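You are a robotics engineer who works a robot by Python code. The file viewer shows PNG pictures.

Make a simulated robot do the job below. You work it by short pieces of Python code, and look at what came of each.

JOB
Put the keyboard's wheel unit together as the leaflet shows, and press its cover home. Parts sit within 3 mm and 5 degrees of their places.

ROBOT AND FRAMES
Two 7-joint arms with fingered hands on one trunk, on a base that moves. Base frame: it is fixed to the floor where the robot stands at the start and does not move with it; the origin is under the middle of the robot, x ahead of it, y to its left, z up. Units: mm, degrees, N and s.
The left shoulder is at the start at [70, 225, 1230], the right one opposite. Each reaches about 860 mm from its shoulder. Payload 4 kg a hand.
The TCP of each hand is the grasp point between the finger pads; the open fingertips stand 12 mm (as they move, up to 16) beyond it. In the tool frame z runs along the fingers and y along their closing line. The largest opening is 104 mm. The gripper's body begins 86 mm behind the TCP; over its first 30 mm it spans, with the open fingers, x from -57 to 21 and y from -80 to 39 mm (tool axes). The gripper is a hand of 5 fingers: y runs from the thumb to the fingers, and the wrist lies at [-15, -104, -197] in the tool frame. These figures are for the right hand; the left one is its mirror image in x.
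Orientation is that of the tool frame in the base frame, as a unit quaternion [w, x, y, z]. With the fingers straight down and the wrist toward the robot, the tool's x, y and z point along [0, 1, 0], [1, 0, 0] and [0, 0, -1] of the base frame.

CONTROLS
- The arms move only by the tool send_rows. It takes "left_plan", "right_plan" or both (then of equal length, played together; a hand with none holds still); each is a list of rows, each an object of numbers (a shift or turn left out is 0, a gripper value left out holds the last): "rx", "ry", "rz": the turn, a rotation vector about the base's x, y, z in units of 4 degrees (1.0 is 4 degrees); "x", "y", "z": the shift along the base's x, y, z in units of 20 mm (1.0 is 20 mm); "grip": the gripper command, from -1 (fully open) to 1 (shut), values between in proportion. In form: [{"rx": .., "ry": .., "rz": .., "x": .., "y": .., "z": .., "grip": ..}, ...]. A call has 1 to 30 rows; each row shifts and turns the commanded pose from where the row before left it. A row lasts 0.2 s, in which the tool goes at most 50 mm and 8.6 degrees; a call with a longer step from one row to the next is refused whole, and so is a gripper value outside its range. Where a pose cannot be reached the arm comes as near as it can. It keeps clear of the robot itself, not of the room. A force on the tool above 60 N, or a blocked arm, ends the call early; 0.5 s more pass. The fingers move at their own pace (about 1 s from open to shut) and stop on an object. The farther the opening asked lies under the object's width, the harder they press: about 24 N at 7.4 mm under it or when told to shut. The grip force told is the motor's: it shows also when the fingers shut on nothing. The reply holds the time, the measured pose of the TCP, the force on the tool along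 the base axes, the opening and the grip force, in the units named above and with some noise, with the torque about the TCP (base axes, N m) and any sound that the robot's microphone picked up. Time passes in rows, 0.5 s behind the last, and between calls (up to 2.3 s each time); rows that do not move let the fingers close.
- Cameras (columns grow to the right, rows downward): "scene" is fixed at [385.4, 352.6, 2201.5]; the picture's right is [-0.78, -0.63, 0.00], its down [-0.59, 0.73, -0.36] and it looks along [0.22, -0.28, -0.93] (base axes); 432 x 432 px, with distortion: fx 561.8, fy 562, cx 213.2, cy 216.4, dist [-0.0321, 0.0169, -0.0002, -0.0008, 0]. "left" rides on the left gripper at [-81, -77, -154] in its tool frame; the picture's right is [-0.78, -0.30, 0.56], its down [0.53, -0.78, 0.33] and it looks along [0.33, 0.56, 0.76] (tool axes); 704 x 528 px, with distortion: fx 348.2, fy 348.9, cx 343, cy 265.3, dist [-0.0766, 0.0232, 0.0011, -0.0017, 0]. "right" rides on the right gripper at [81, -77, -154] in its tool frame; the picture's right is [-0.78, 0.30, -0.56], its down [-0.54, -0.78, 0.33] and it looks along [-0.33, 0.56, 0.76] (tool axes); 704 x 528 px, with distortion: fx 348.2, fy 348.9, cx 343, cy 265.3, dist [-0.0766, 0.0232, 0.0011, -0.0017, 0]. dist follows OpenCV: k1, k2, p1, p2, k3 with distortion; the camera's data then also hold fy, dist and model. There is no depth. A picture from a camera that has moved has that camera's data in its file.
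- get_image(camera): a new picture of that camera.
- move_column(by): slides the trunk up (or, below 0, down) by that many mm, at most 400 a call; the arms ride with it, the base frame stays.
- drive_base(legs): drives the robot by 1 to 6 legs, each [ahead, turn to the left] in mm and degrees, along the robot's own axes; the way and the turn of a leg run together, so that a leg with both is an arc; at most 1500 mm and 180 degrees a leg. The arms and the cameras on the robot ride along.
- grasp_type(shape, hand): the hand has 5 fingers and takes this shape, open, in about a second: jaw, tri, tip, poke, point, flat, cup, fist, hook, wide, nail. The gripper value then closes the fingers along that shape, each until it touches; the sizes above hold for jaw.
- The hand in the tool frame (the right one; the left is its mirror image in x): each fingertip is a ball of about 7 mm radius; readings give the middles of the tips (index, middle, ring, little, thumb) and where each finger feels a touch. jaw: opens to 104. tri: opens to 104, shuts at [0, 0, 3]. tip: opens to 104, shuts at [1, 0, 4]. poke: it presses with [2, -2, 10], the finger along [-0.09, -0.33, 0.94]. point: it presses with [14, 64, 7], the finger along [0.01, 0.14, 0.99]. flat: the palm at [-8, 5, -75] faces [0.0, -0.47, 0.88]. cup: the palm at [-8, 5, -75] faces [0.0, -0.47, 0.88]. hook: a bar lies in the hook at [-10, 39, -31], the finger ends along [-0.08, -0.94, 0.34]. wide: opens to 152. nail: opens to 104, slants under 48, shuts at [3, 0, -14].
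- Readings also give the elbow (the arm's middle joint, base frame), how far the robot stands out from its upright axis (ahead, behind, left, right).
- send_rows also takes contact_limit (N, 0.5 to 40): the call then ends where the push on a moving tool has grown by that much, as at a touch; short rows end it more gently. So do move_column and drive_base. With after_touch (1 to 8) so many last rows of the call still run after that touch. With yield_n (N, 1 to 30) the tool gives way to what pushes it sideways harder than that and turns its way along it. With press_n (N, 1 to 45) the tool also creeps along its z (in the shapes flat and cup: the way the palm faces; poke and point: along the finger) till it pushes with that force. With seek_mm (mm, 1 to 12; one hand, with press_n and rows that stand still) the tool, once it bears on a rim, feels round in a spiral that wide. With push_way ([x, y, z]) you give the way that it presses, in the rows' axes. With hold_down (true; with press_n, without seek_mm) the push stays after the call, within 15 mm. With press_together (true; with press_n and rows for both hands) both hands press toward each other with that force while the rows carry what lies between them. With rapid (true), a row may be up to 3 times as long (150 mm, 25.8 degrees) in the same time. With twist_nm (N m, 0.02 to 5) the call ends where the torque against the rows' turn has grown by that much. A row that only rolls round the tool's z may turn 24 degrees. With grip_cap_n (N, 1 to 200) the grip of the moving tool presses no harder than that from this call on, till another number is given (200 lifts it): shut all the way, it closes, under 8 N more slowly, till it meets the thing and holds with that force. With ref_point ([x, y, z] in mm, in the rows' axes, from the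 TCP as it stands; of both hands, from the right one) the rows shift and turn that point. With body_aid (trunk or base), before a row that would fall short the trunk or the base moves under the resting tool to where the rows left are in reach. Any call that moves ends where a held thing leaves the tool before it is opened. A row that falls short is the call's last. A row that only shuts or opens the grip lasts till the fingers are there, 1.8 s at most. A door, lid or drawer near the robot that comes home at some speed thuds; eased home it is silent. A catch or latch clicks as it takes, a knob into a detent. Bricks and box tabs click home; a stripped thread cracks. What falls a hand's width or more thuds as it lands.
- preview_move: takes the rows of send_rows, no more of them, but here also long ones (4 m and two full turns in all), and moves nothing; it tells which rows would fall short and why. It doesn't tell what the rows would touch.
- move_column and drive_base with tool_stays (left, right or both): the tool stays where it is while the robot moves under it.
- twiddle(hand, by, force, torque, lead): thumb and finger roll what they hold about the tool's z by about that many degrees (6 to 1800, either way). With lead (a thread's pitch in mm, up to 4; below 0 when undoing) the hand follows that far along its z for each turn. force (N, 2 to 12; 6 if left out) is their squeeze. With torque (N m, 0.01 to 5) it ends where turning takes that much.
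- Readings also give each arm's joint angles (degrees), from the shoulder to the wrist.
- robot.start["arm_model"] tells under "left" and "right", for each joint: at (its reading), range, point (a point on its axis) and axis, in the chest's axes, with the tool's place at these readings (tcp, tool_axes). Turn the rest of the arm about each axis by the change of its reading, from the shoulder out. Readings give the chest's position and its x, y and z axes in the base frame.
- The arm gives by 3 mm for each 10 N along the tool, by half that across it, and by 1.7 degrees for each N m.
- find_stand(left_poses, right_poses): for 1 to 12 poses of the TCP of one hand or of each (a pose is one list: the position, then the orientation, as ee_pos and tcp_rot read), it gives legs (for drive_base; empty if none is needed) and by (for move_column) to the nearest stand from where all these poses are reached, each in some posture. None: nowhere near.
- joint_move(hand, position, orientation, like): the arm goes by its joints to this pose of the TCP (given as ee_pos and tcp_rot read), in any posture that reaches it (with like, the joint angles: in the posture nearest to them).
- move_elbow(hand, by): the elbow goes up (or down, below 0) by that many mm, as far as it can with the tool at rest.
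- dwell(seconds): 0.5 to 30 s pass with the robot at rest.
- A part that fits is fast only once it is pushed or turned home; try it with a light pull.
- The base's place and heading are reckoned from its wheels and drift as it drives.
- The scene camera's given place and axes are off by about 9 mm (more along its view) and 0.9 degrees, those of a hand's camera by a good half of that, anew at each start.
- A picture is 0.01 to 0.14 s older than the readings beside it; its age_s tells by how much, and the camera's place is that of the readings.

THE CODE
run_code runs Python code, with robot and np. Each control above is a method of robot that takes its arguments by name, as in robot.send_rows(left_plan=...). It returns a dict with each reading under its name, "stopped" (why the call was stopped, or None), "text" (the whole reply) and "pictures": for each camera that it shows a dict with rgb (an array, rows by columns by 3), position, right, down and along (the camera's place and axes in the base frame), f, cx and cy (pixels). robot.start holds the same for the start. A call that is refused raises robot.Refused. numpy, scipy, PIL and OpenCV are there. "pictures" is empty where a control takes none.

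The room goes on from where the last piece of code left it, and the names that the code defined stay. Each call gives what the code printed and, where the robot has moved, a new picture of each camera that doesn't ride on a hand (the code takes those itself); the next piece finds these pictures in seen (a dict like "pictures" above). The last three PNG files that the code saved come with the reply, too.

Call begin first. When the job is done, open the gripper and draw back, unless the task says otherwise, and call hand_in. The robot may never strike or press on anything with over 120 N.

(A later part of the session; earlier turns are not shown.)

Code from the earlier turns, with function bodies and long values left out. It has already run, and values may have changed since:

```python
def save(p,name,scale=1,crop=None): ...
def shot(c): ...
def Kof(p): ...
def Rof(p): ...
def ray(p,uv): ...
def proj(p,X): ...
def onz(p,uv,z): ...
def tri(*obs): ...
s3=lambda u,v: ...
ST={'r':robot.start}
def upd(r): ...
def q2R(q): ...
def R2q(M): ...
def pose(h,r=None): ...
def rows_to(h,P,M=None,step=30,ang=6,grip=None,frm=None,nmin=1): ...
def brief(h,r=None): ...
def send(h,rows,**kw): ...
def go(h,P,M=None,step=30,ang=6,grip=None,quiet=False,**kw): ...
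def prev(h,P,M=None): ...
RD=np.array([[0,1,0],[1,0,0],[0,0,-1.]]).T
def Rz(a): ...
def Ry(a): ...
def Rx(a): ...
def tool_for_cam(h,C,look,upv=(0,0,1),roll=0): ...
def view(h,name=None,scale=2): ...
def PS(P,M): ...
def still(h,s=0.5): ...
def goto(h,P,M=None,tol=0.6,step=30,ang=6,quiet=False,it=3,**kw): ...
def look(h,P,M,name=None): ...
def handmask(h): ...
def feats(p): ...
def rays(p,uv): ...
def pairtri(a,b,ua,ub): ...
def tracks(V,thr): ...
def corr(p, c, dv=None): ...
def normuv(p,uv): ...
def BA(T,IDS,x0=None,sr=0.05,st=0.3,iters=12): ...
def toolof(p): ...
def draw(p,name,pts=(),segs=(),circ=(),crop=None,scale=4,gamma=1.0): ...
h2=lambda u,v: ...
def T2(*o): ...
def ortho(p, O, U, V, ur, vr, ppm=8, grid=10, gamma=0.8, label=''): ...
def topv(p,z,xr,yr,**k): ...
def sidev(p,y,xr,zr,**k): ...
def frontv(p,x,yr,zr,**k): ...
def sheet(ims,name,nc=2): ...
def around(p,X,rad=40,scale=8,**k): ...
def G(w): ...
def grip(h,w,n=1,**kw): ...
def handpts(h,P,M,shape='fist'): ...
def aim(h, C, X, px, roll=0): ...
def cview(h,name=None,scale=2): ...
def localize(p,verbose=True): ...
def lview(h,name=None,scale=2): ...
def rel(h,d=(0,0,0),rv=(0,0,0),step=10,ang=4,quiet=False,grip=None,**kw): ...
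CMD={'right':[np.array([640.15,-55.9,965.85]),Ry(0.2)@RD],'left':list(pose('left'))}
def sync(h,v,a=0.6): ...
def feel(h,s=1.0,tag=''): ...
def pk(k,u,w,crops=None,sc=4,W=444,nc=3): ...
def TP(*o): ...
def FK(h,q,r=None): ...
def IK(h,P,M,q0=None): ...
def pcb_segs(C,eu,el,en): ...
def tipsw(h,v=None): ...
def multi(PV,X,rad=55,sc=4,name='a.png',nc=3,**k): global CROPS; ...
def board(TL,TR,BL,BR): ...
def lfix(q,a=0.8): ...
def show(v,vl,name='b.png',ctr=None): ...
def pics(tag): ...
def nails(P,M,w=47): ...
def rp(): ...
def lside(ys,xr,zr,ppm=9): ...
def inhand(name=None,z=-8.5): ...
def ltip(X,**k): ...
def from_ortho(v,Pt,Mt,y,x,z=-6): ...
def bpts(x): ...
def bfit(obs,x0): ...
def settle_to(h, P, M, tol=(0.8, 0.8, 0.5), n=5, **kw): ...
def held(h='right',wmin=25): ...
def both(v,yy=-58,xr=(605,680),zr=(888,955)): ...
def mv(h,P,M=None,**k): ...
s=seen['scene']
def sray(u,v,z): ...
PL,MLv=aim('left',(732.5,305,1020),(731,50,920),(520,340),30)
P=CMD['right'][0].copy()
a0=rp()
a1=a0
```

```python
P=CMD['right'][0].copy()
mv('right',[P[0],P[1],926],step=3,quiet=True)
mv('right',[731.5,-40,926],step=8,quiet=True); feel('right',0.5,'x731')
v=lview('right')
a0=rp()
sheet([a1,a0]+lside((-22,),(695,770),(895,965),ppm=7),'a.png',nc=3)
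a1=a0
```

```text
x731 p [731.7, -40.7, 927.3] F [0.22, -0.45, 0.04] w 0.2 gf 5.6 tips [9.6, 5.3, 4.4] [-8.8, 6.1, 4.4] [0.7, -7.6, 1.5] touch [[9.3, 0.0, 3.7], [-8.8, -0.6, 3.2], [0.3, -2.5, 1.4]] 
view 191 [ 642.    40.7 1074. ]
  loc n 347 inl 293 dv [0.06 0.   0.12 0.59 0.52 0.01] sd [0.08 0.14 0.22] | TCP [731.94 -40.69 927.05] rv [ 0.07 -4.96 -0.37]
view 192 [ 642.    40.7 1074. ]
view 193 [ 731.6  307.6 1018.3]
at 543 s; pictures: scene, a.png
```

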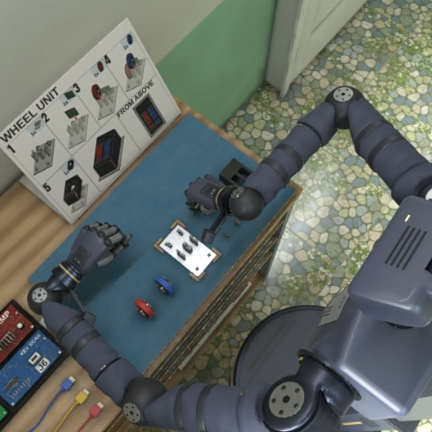

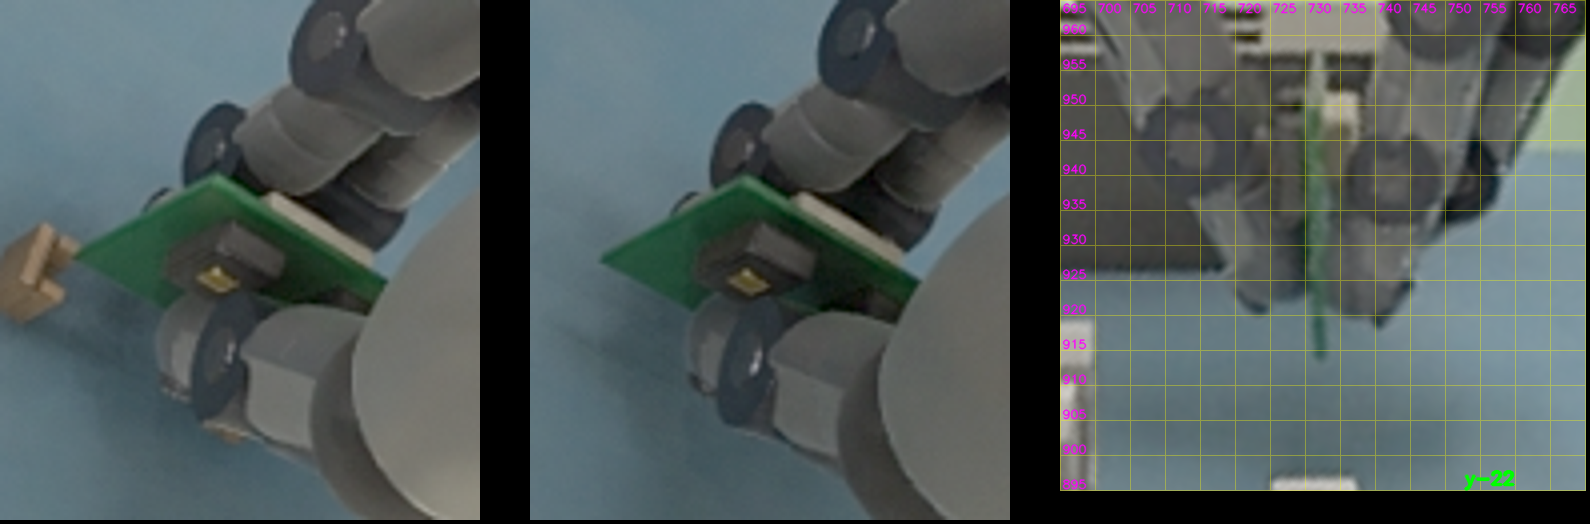

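```python
im=frontv(v,730.6,(-10,-70),(900,960),ppm=12,grid=5,gamma=0.55)
sheet([im,draw(v,None,crop=(295,280,395,350),scale=9,gamma=0.6)],'a.png')
```

```text
at 543 s; pictures: a.png
```

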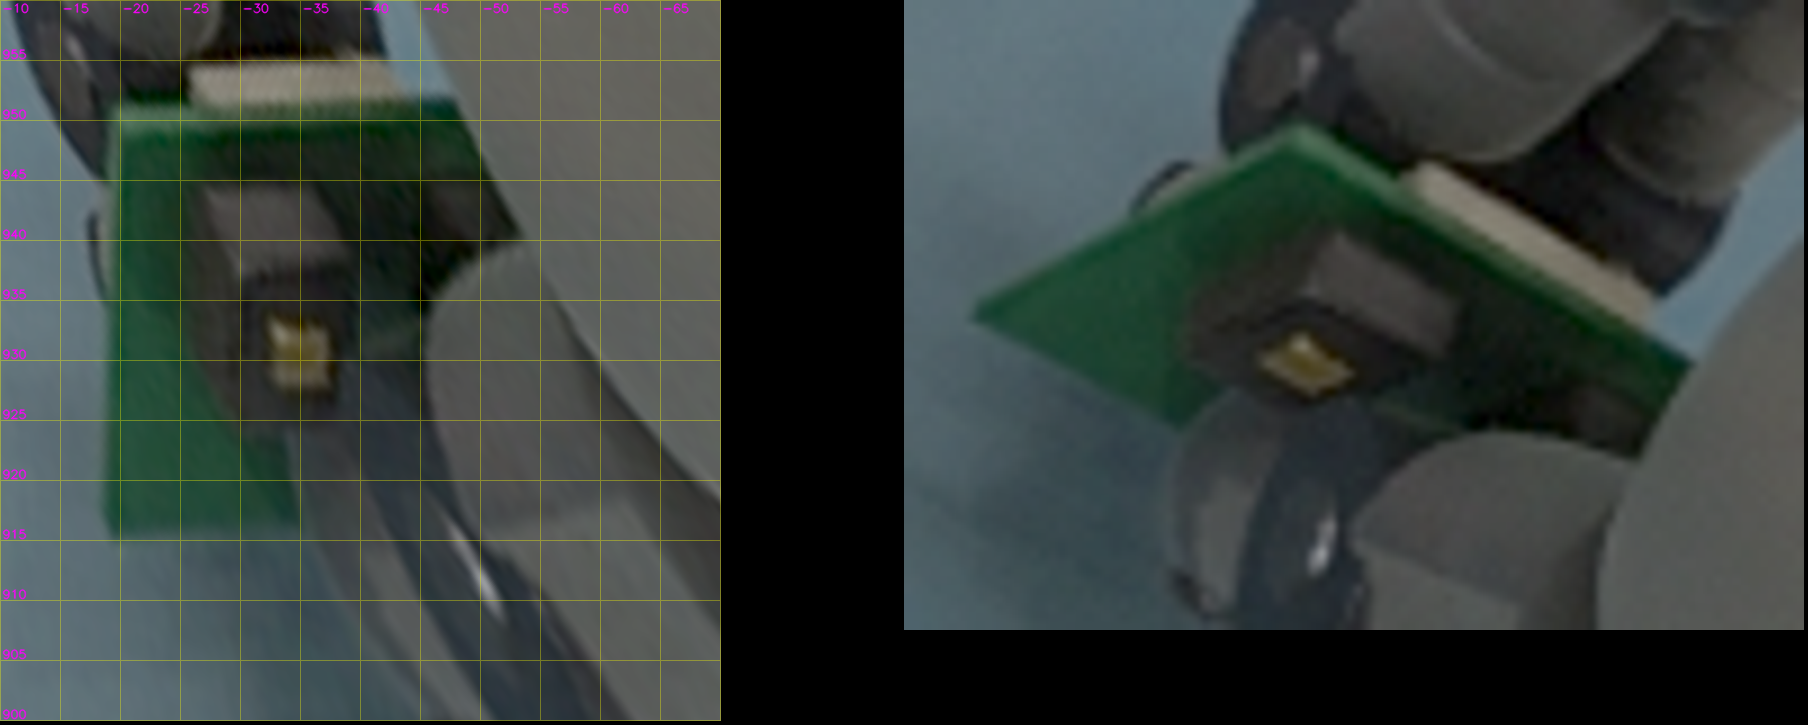

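```python
sync('right',v,0.6)
Mi=Rz(-0.4)@Rx(-1.2)@Ry(-3.3)@RD
mv('right',[731.5,-30,932],Mi,step=4,ang=1,quiet=True)
mv('right',[731.5,49.5,932],Mi,step=8,quiet=True); feel('right',0.5,'over')
v=lview('right')
im=frontv(v,730.5,(85,20),(895,960),ppm=10,grid=5,gamma=0.55)
sheet([im,draw(v,None,crop=(270,270,390,390),scale=5,gamma=0.6)]+lside((70,),(695,765),(895,960),ppm=9),'a.png',nc=3)
```

```text
sync [ 0.44 -0.69  1.05] [0.08 0.04 0.04]
over p [730.8, 50.4, 931.4] F [-0.32, -0.09, -0.02] w 0.2 gf 5.2 tips [9.6, 5.3, 4.4] [-7.8, 5.0, 4.0] [-0.3, -7.8, 1.7] touch [[8.9, 0.8, 2.8], [-9.2, 0.0, 2.5], [0.9, -2.4, 1.5]] 
view 194 [ 645.6  134.8 1078.5]
  loc n 395 inl 339 dv [ 0.01  0.07  0.05 -0.15 -0.18  0.49] sd [0.11 0.13 0.23] | TCP [731.19  49.89 931.47] rv [-1.04 -3.55 -0.3 ]
view 195 [ 731.6  307.6 1018.3]
at 547 s; pictures: scene, a.png
```

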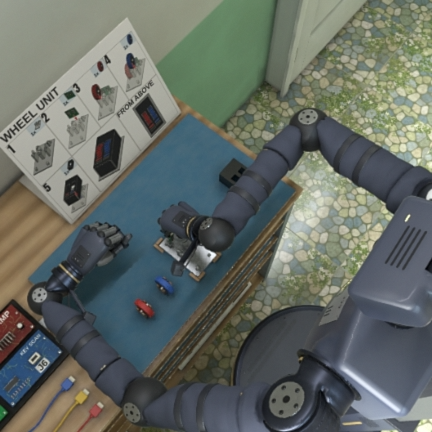

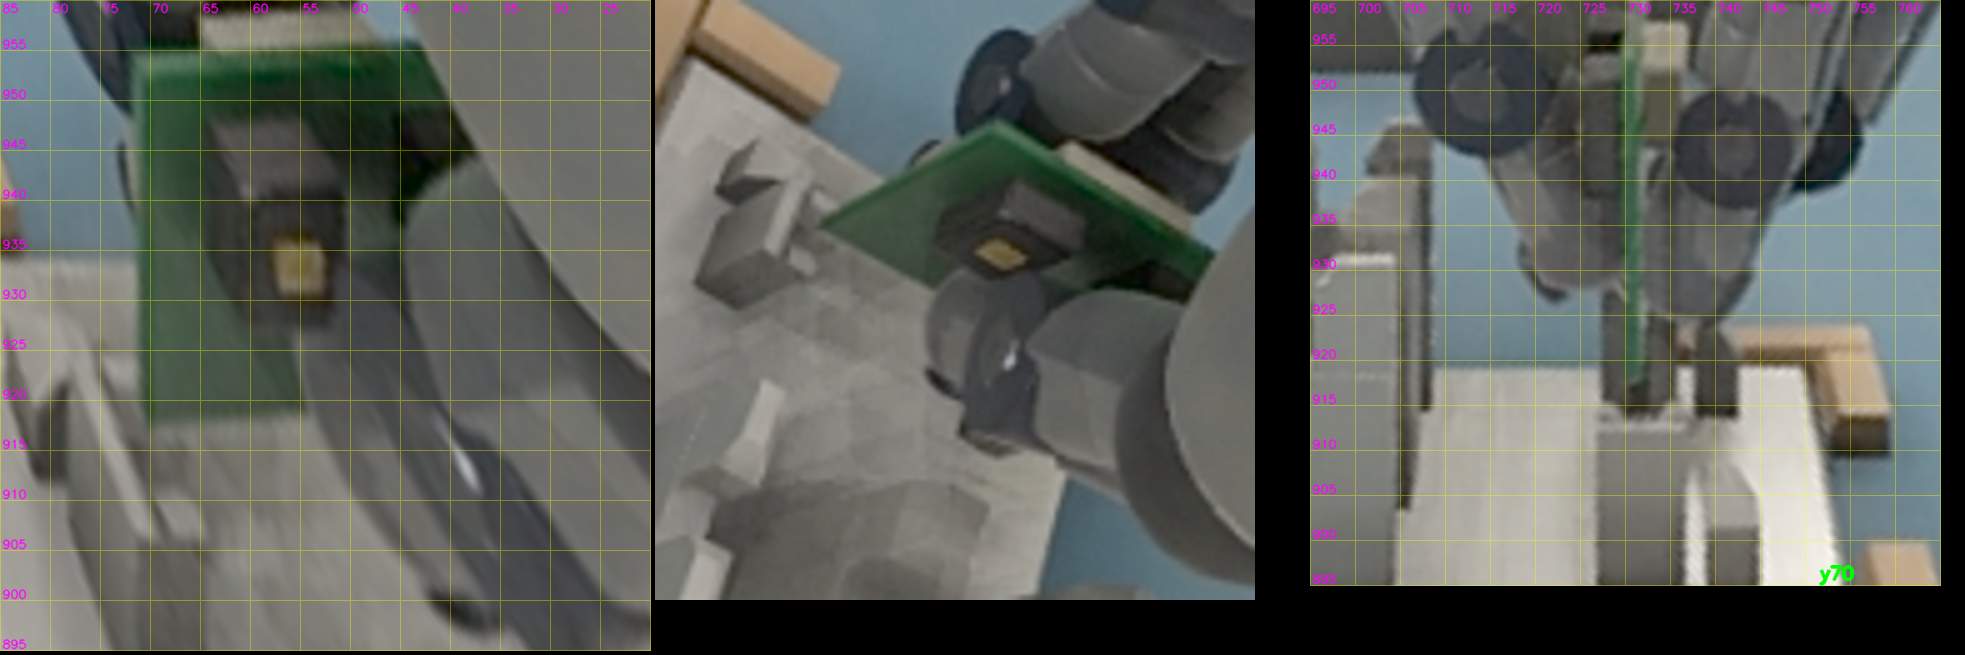

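```python
sync('right',v,0.7)
Mi=Rz(-0.4)@Rx(1.0)@Ry(-2.5)@RD
mv('right',[731.9,50.2,928.8],Mi,step=1.5,ang=0.8,quiet=True); feel('right',0.5,'over')
v=lview('right')
def look3(v,zr=(895,960)):
    im=frontv(v,731.3,(85,35),zr,ppm=10,grid=5,gamma=0.55)
    sheet([im,draw(v,None,crop=(270,270,390,390),scale=5,gamma=0.6)]+lside((70,),(695,765),zr,ppm=9),'a.png',nc=3)
look3(v)
```

```text
sync [-0.31  0.39 -0.53] [ 0.16 -0.25  0.08]
over p [732.4, 50.5, 928.4] F [0.21, -0.07, -0.15] w 0.2 gf 5.1 tips [9.6, 5.3, 4.4] [-7.8, 5.0, 4.0] [-0.3, -7.8, 1.7] touch [[8.8, -0.5, 3.6], [-8.9, 0.1, 2.5], [1.3, -3.8, 1.3]] 
view 196 [ 649.8  131.6 1081.5]
  loc n 390 inl 345 dv [ 0.01  0.02 -0.02 -0.59 -0.33 -1.14] sd [0.09 0.1  0.17] | TCP [732.    50.7  928.89] rv [ 0.73 -2.61 -0.7 ]
view 197 [ 731.6  307.6 1018.3]
at 549 s; pictures: scene, a.png
```

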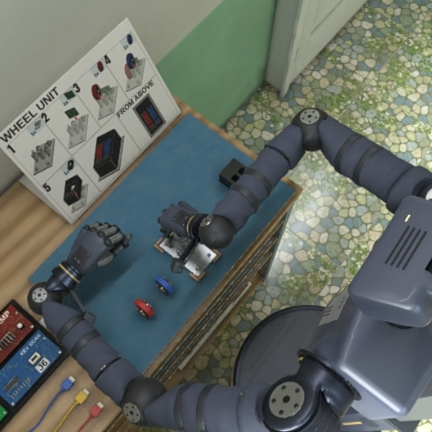

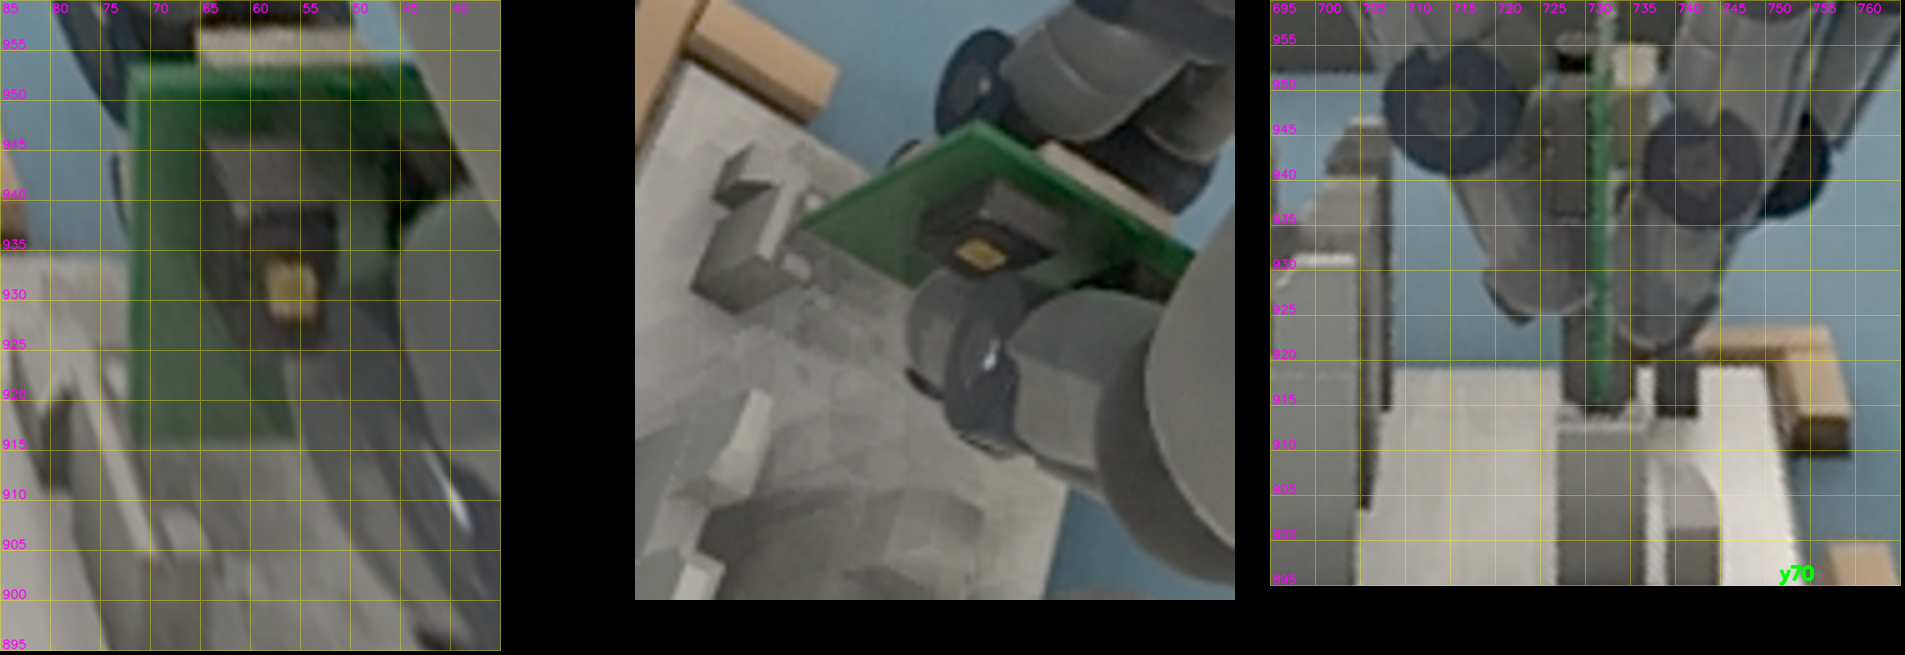

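```python
sync('right',v,0.7)
mv('right',[731.7,50.0,928.0],Mi,step=1,ang=0.8,quiet=True)
r=mv('right',[731.7,50.0,923.5],Mi,step=0.75,contact_limit=1.5); feel('right',0.7,'in')
v=lview('right')
look3(v)
```

```text
sync [0.1  0.5  0.09] [-0.25 -0.1  -0.29]
right t 550.6 pos [732.6  48.8 924.7] rv [ 1.05 -2.19 -0.65] F [0.5, 0.6, 0.0] T [-0.03, 0.03, -0.02] w 0.2 gf 5.4 stop None
    right_touch: [[8.5, 0.5, 3.0], [-7.6, 0.2, 2.6], -, -, [0.9, -2.8, 1.0]]
in p [732.7, 48.9, 924.5] F [-0.24, -0.06, -0.01] w 0.2 gf 5.3 tips [9.6, 5.3, 4.4] [-8.2, 5.1, 3.0] [0.5, -8.0, 1.9] touch [[8.9, -0.2, 2.7], [-8.2, 0.9, 3.2], [1.4, -3.1, 0.7]] 
view 198 [ 650.4  129.7 1076. ]
  loc n 370 inl 304 dv [-0.02  0.05  0.05 -0.16 -0.38  0.31] sd [0.12 0.13 0.23] | TCP [732.2   49.68 923.89] rv [ 1.1  -2.31 -0.75]
view 199 [ 731.5  307.6 1018.3]
at 551 s; pictures: scene, a.png
```

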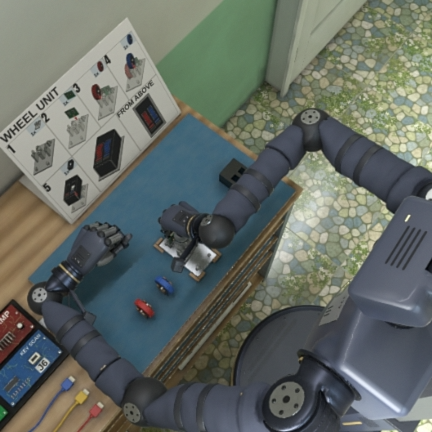

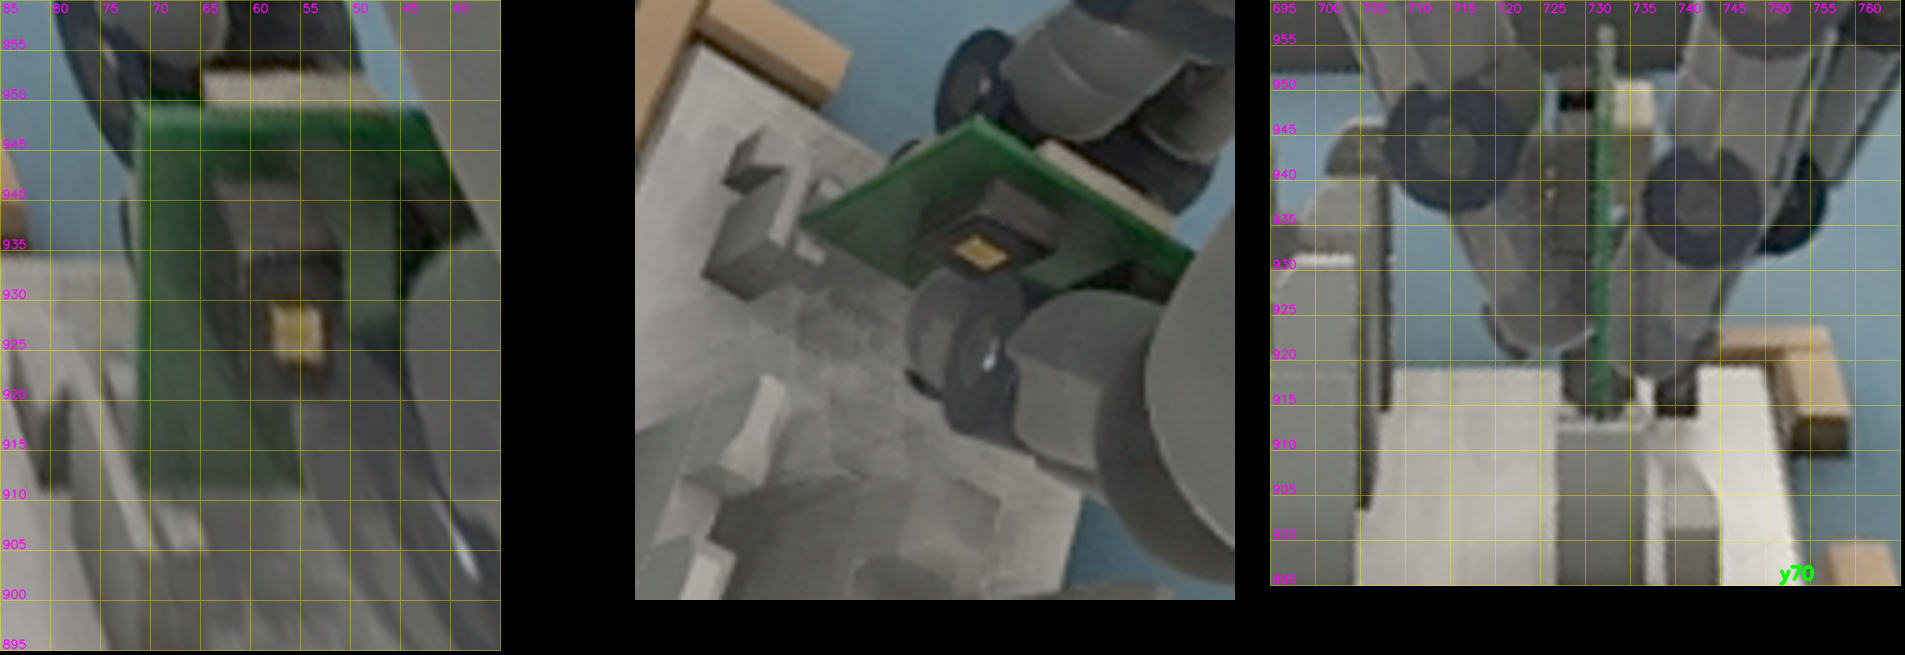

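```python
sync('right',v,0.6)
Mi=Rz(-0.4)@Rx(0.8)@Ry(-2.0)@RD
r=mv('right',[732.0,49.9,917.2],Mi,step=0.75,contact_limit=1.5); feel('right',0.7,'in')
v=lview('right')
look3(v)
```

```text
sync [ 0.5  -0.32  0.39] [ 0.12  0.19 -0.32]
right t 553.4 pos [732.7  50.3 916.9] rv [ 0.81 -1.94 -0.32] F [-1.0, 0.4, -0.4] T [0.0, 0.02, 0.0] w 0.2 gf 4.8 stop None
    right_touch: [[9.0, -1.2, 3.9], [-9.1, -0.2, 2.7], -, -, [0.9, -2.8, 1.4]]
in p [732.7, 50.4, 916.9] F [-0.92, -0.53, 0.06] w 0.2 gf 5.5 tips [9.6, 5.3, 4.4] [-9.0, 4.8, 3.4] [0.2, -7.8, 2.7] touch [[8.7, -1.5, 3.9], [-8.9, -0.5, 3.6], [1.4, -3.0, 1.2]] 
view 200 [ 651.1  129.9 1070.7]
  loc n 360 inl 308 dv [-0.04  0.07 -0.02 -0.49  0.09 -0.59] sd [0.12 0.13 0.2 ] | TCP [732.25  50.11 917.65] rv [ 0.76 -1.93 -0.25]
view 201 [ 731.4  307.5 1018.4]
at 554 s; pictures: scene, a.png
```

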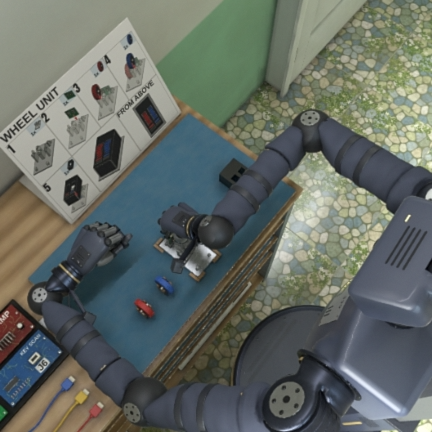

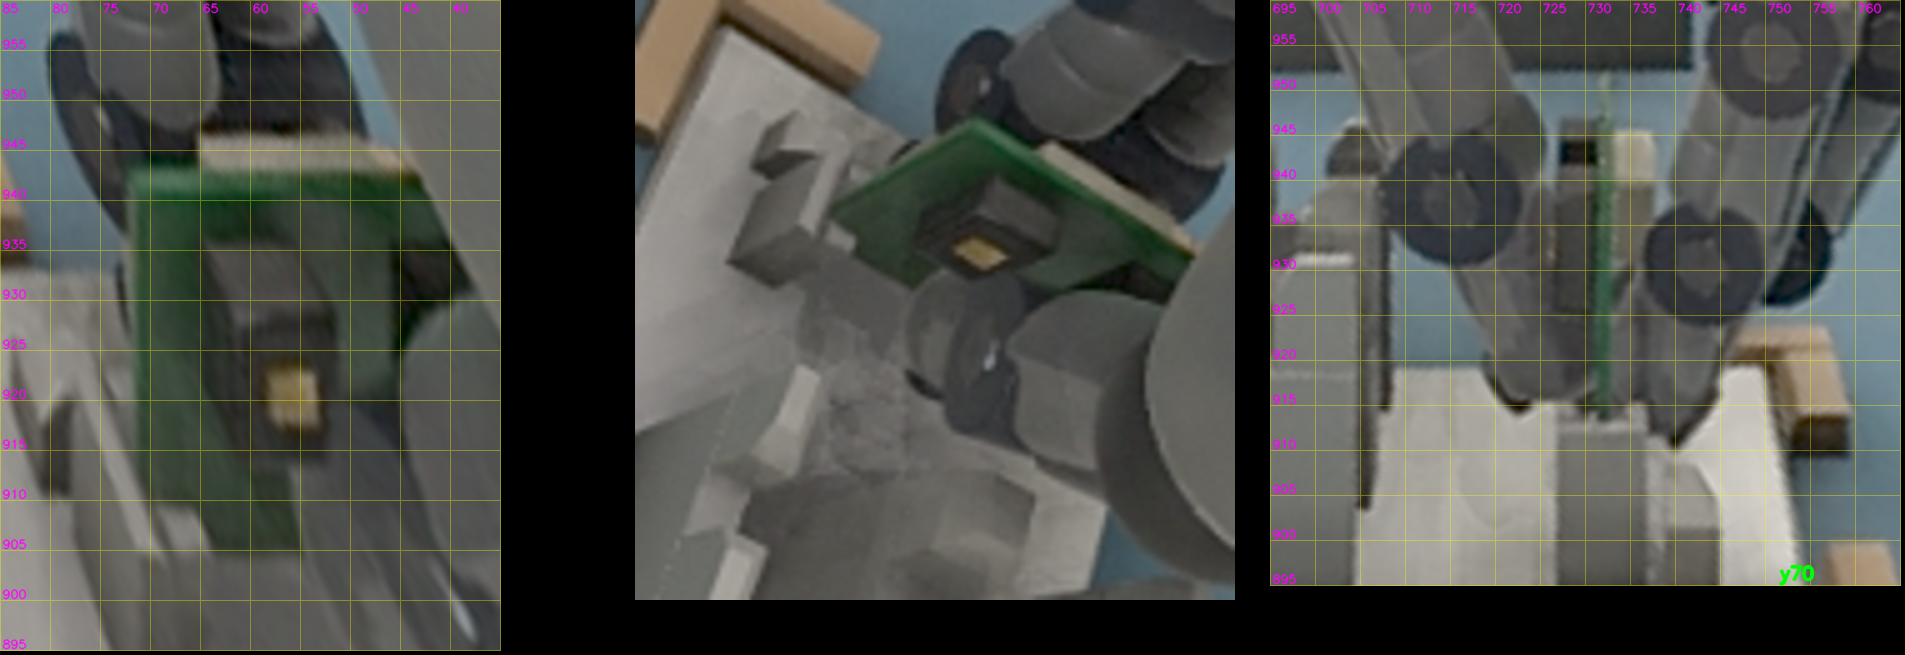

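```python
def rot_about(h,X,R):
    P,M=CMD[h]; X=np.array(X,float); return X+R@(P-X), R@M
P,M=rot_about('right',(731.7,50,914.5),Ry(5)); P[0]-=0.2
r=mv('right',P,M,step=1,ang=0.8,contact_limit=2.5); feel('right',0.5,'lean')
grip('right',4.5,n=2)
feel('right',0.5,'open')
v=lview('right')
look3(v)
```

```text
right t 555.9 pos [731.8  49.7 917. ] rv [ 0.89  2.67 -0.65] F [0.2, 0.1, -0.6] T [0.03, -0.01, -0.01] w 0.2 gf 5.1 stop None
    right_touch: [[9.3, 0.1, 4.2], [-9.1, -0.8, 2.6], -, -, [1.1, -2.4, 1.2]]
lean p [731.7, 49.6, 916.9] F [1.02, -0.4, -0.21] w 0.2 gf 5.1 tips [9.6, 5.3, 4.4] [-8.9, 5.4, 4.5] [1.6, -8.3, 2.2] touch [[9.9, 0.1, 4.0], [-9.2, -0.3, 2.9], [0.1, -1.7, 1.1]] 
w 2.4 gf 0.1 F [-0.9, 1.5, -0.8] [[10.0, 7.8, 5.0], [-8.9, 7.6, 4.2], [-25.5, -4.3, -63.9], [-37.6, -6.5, -68.9], [-0.7, -10.5, 3.0]] None
open p [731.4, 49.6, 916.9] F [0.03, 0.13, -0.05] w 4.2 gf 0.1 tips [10.0, 7.8, 5.0] [-8.9, 7.6, 4.2] [1.9, -10.2, 2.0] touch [[0.8, -7.8, -6.1]] 
view 202 [ 662.8  129.3 1075.2]
  loc n 321 inl 270 dv [ 0.03  0.02  0.03  0.35 -0.16  0.62] sd [0.11 0.1  0.16] | TCP [731.67  49.67 916.82] rv [ 0.97  2.81 -0.45]
view 203 [ 731.6  307.6 1018.2]
at 558 s; pictures: scene, a.png
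```

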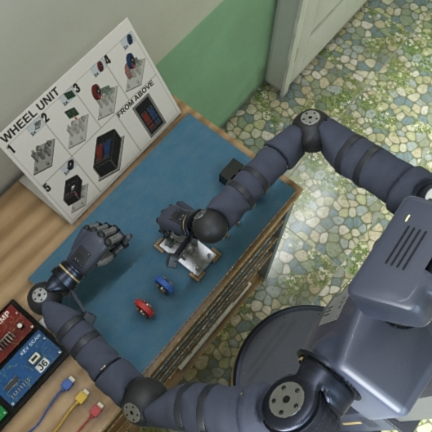

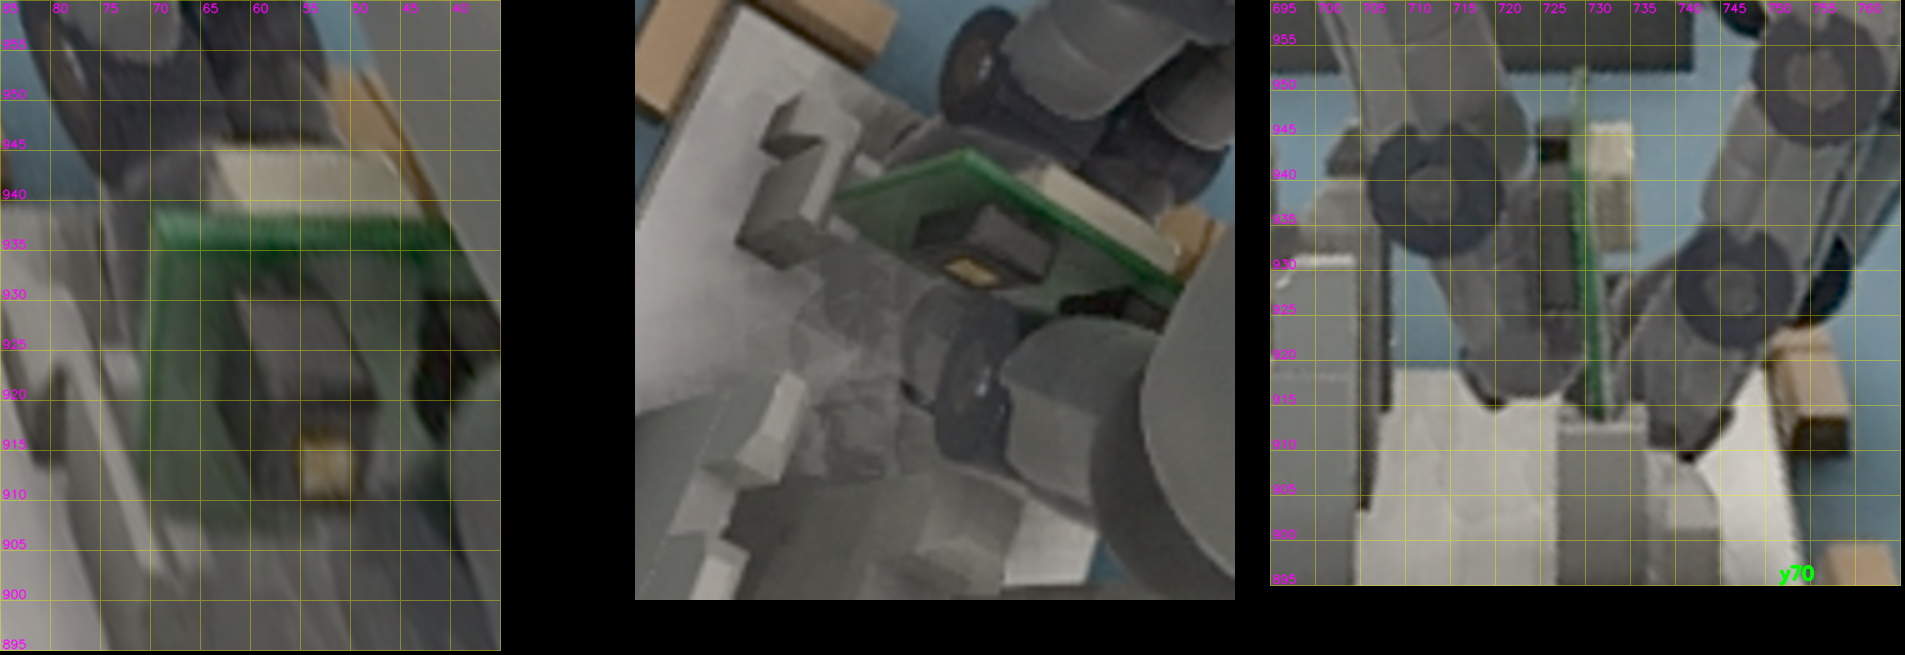

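```python
for w in (9.5,15):
    r=mv('right',CMD['right'][0]+[2.7,0,0.3],step=1,contact_limit=2.0,quiet=True); print(r['stopped'])
    grip('right',w,n=2)
    feel('right',0.5,'open')
v=lview('right')
look3(v)
```

```text
None
w 10.1 gf 0.1 F [-0.5, 0.0, 0.2] [[9.7, 10.4, 4.4], [-10.0, 10.2, 3.4], [-25.5, -4.3, -63.9], [-37.6, -6.5, -68.9], [1.2, -12.2, 1.6]] None
open p [734.4, 49.8, 918.0] F [0.12, 0.04, -0.36] w 8.0 gf 0.1 tips [9.7, 10.4, 4.4] [-10.0, 10.2, 3.4] [0.9, -13.1, 3.7] touch [[1.0, -10.0, -4.6]] 
None
w 16.2 gf 0.1 F [0.1, 0.2, 0.7] [[8.7, 14.9, 4.5], [-8.4, 13.9, 4.2], [-24.3, -7.3, -54.9], [-35.7, -9.6, -62.8], [-0.1, -17.7, 3.0]] None
open p [737.4, 48.9, 919.0] F [0.78, 0.31, 0.73] w 16.4 gf 0.0 tips [8.7, 14.9, 4.5] [-8.4, 13.9, 4.2] [0.0, -17.3, 2.6] touch [[-0.3, -34.1, -12.9]] 
view 204 [ 668.4  129.4 1078. ]
  loc n 339 inl 280 dv [-0.03  0.04 -0.01  0.44 -0.37  0.11] sd [0.13 0.14 0.23] | TCP [737.13  49.6  919.  ] rv [ 0.98  2.89 -0.45]
view 205 [ 731.7  307.7 1018.2]
at 563 s; pictures: scene, a.png
```

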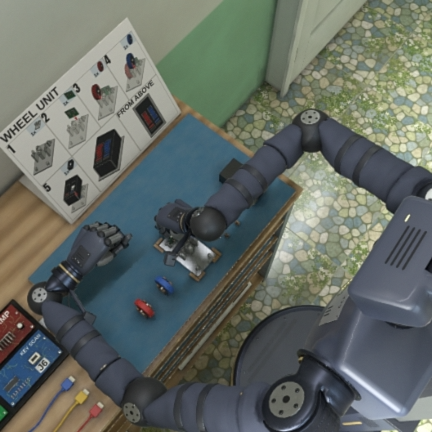

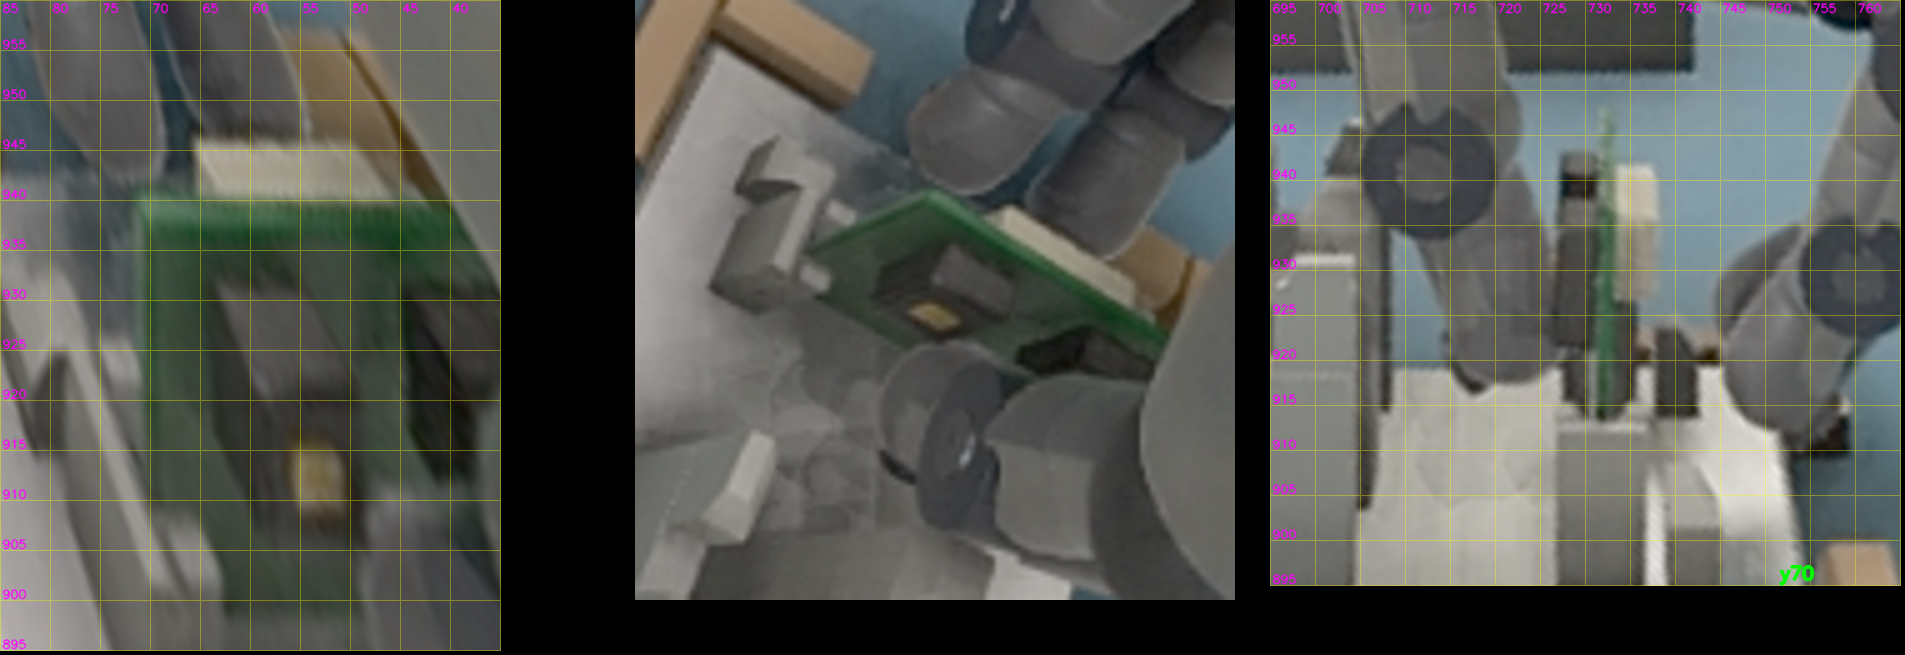

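```python
sync('right',v,0.5)
P,M=rot_about('right',(711.5,50,938),Ry(5)); P+=[0.7,0,1.0]
r=mv('right',P,M,step=1,ang=1,contact_limit=2.0); feel('right',0.5,'swing')
r=mv('right',P+[0,0,6],M,step=1.5,contact_limit=2.0,quiet=True); print(r['stopped']); feel('right',0.5,'up')
v=lview('right')
look3(v)
```

```text
sync [-0.3  -0.3   1.24] [ 0.21 -0.11 -0.  ]
right t 564.9 pos [735.9  50.3 917.4] rv [ 0.65  7.95 -0.57] F [-0.7, 0.2, -0.4] T [0.0, 0.01, 0.01] w 15.2 gf 0.1 stop None
    right_touch: [-, -, -, -, [0.1, -10.9, 3.1]]
swing p [736.1, 50.0, 917.6] F [-0.2, -0.16, 0.05] w 14.6 gf 0.0 tips [8.7, 14.9, 4.5] [-8.4, 13.9, 4.2] [0.6, -15.8, 3.1] touch [[-0.8, -10.1, 3.7]] 
None
up p [736.4, 48.5, 920.6] F [-0.1, -0.43, 0.12] w 15.9 gf 0.1 tips [8.7, 14.9, 4.5] [-8.4, 13.9, 4.2] [0.0, -15.4, 1.0] touch [[0.0, -9.8, 0.7]] 
view 206 [ 682.5  129.4 1085.4]
  loc n 260 inl 198 dv [-0.05 -0.04 -0.01  0.18  0.66  0.21] sd [0.12 0.1  0.15] | TCP [736.77  49.53 921.66] rv [ 0.59  7.9  -0.56]
view 207 [ 731.6  307.6 1018.3]
at 567 s; pictures: scene, a.png
```

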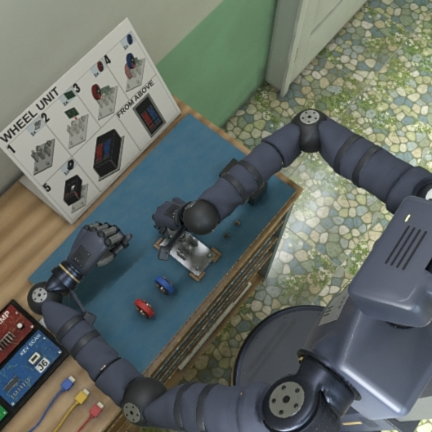

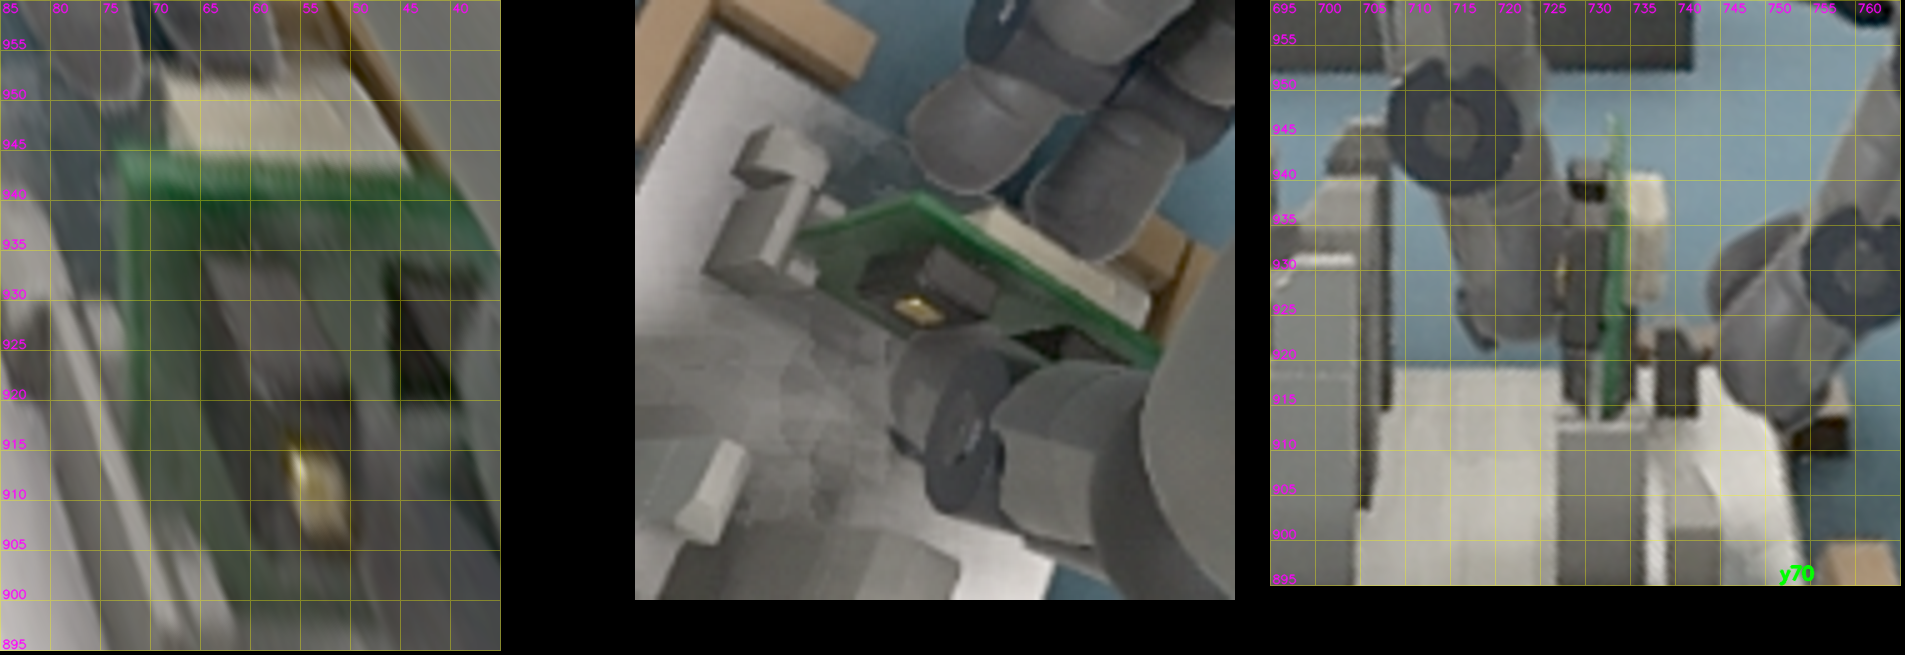

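```python
P,M=CMD['right']; P=P.copy()
r=mv('right',P+[-3,0,1.5],M,step=1,contact_limit=2.0,quiet=True); print(r['stopped']); r=feel('right',0.5,'back')
if not any(r.get('right_touch') or []):
    r=mv('right',P+[-3.5,0,30],M,step=3,contact_limit=2.0,quiet=True); print(r['stopped']); feel('right',0.5,'up')
v=lview('right')
look3(v)
```

```text
None
back p [733.4, 48.2, 923.3] F [0.25, 0.24, 0.1] w 13.7 gf 0.2 tips [8.7, 14.9, 4.5] [-8.4, 13.9, 4.2] [-0.3, -16.3, 2.5] touch [] 
None
up p [731.5, 49.3, 953.6] F [0.08, 0.04, -0.11] w 13.7 gf 0.1 tips [8.7, 14.9, 4.5] [-8.4, 13.9, 4.2] [-0.3, -16.3, 2.5] touch [] 
view 208 [ 677.5  129.7 1117.4]
  loc n 344 inl 288 dv [-0.04 -0.07 -0.07  0.28  0.44  0.16] sd [0.13 0.11 0.15] | TCP [731.83  49.65 953.58] rv [ 0.6   7.92 -0.53]
view 209 [ 731.6  307.6 1018.3]
at 572 s; pictures: scene, a.png
```

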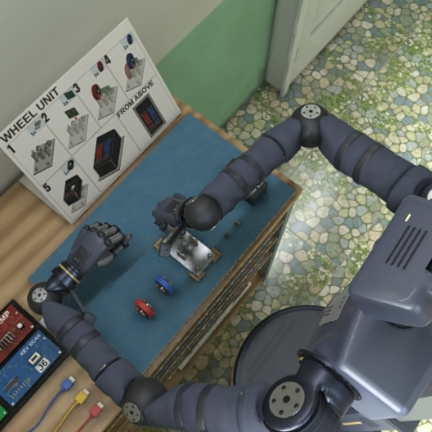

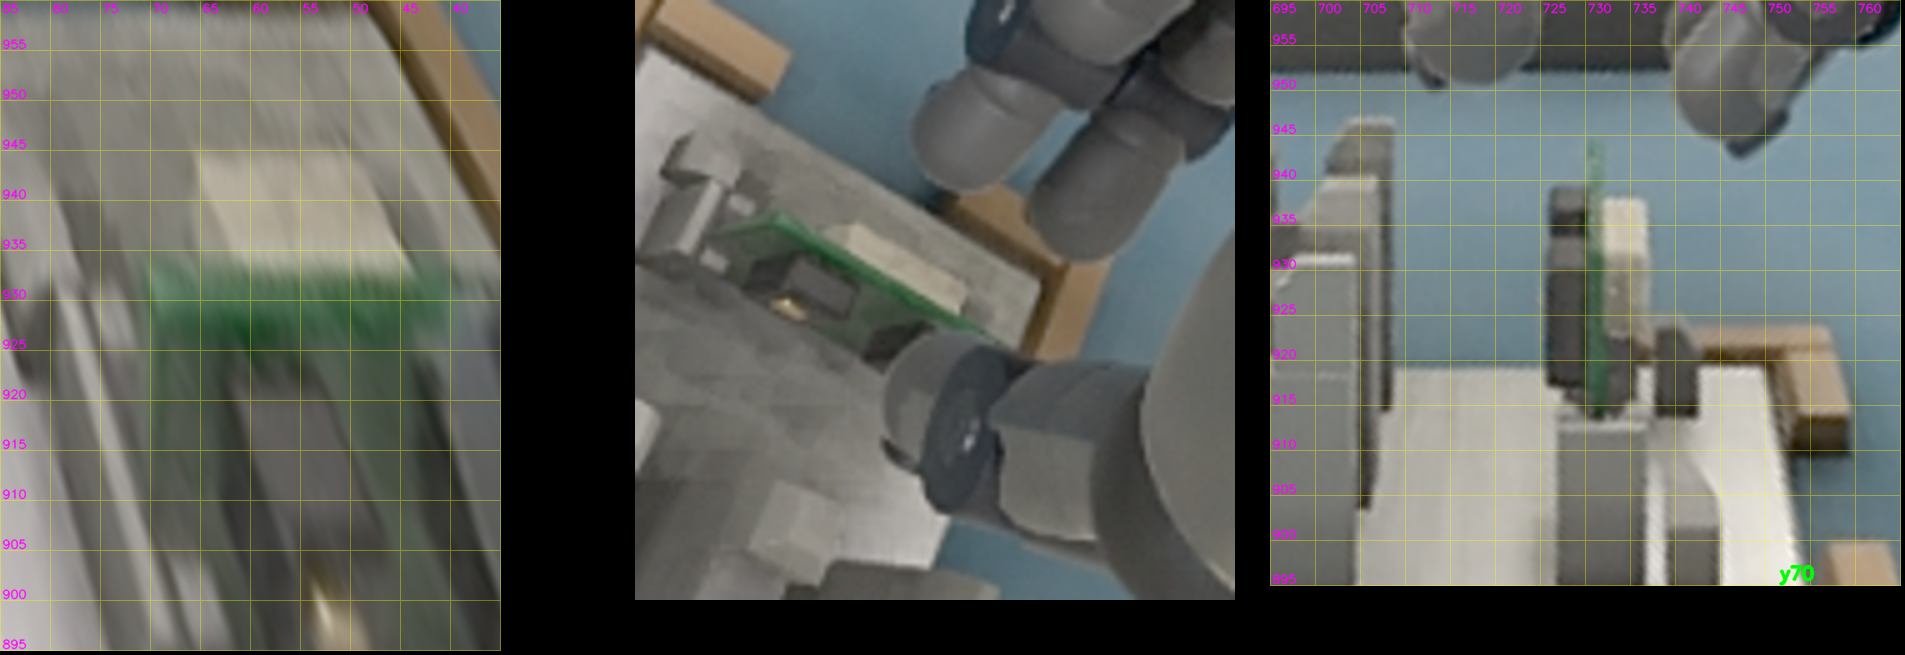

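```python
Mp=Rz(-0.4)@Ry(-12)@RD
mv('right',[731,50,985],step=10,quiet=True)
mv('right',[731,50,985],Mp,step=10,ang=4,quiet=True)
r=upd(robot.grasp_type(shape='poke',hand='right')); print(r['right_fingertips'],r['right_width'])
r=feel('right',0.5)
v=lview('right','r0.png',scale=1)
sheet(lside((52,),(680,790),(920,1030),ppm=6),'a.png')
```

```text
[[2.0, 6.9, 5.1], [-8.7, -4.2, -41.8], [-24.6, -7.2, -52.5], [-39.2, -7.9, -55.8], [10.2, 2.1, -38.9]] 0.0
 p [730.2, 50.2, 984.2] F [-0.05, -0.26, -0.11] w 0.0 gf 0.0 tips [1.6, 1.3, 2.7] [-9.4, -3.5, -47.5] [6.5, -3.1, -40.7] touch [] 
view 210 [ 623.6  132.8 1118.5]
  loc n 396 inl 358 dv [-0.01  0.04  0.03 -0.27  0.14  0.35] sd [0.1  0.14 0.25] | TCP [729.71  50.09 984.28] rv [ -0.29 -11.89  -0.36]
view 211 [ 731.6  307.6 1018.3]
at 576 s; pictures: scene, r0.png, a.png
```

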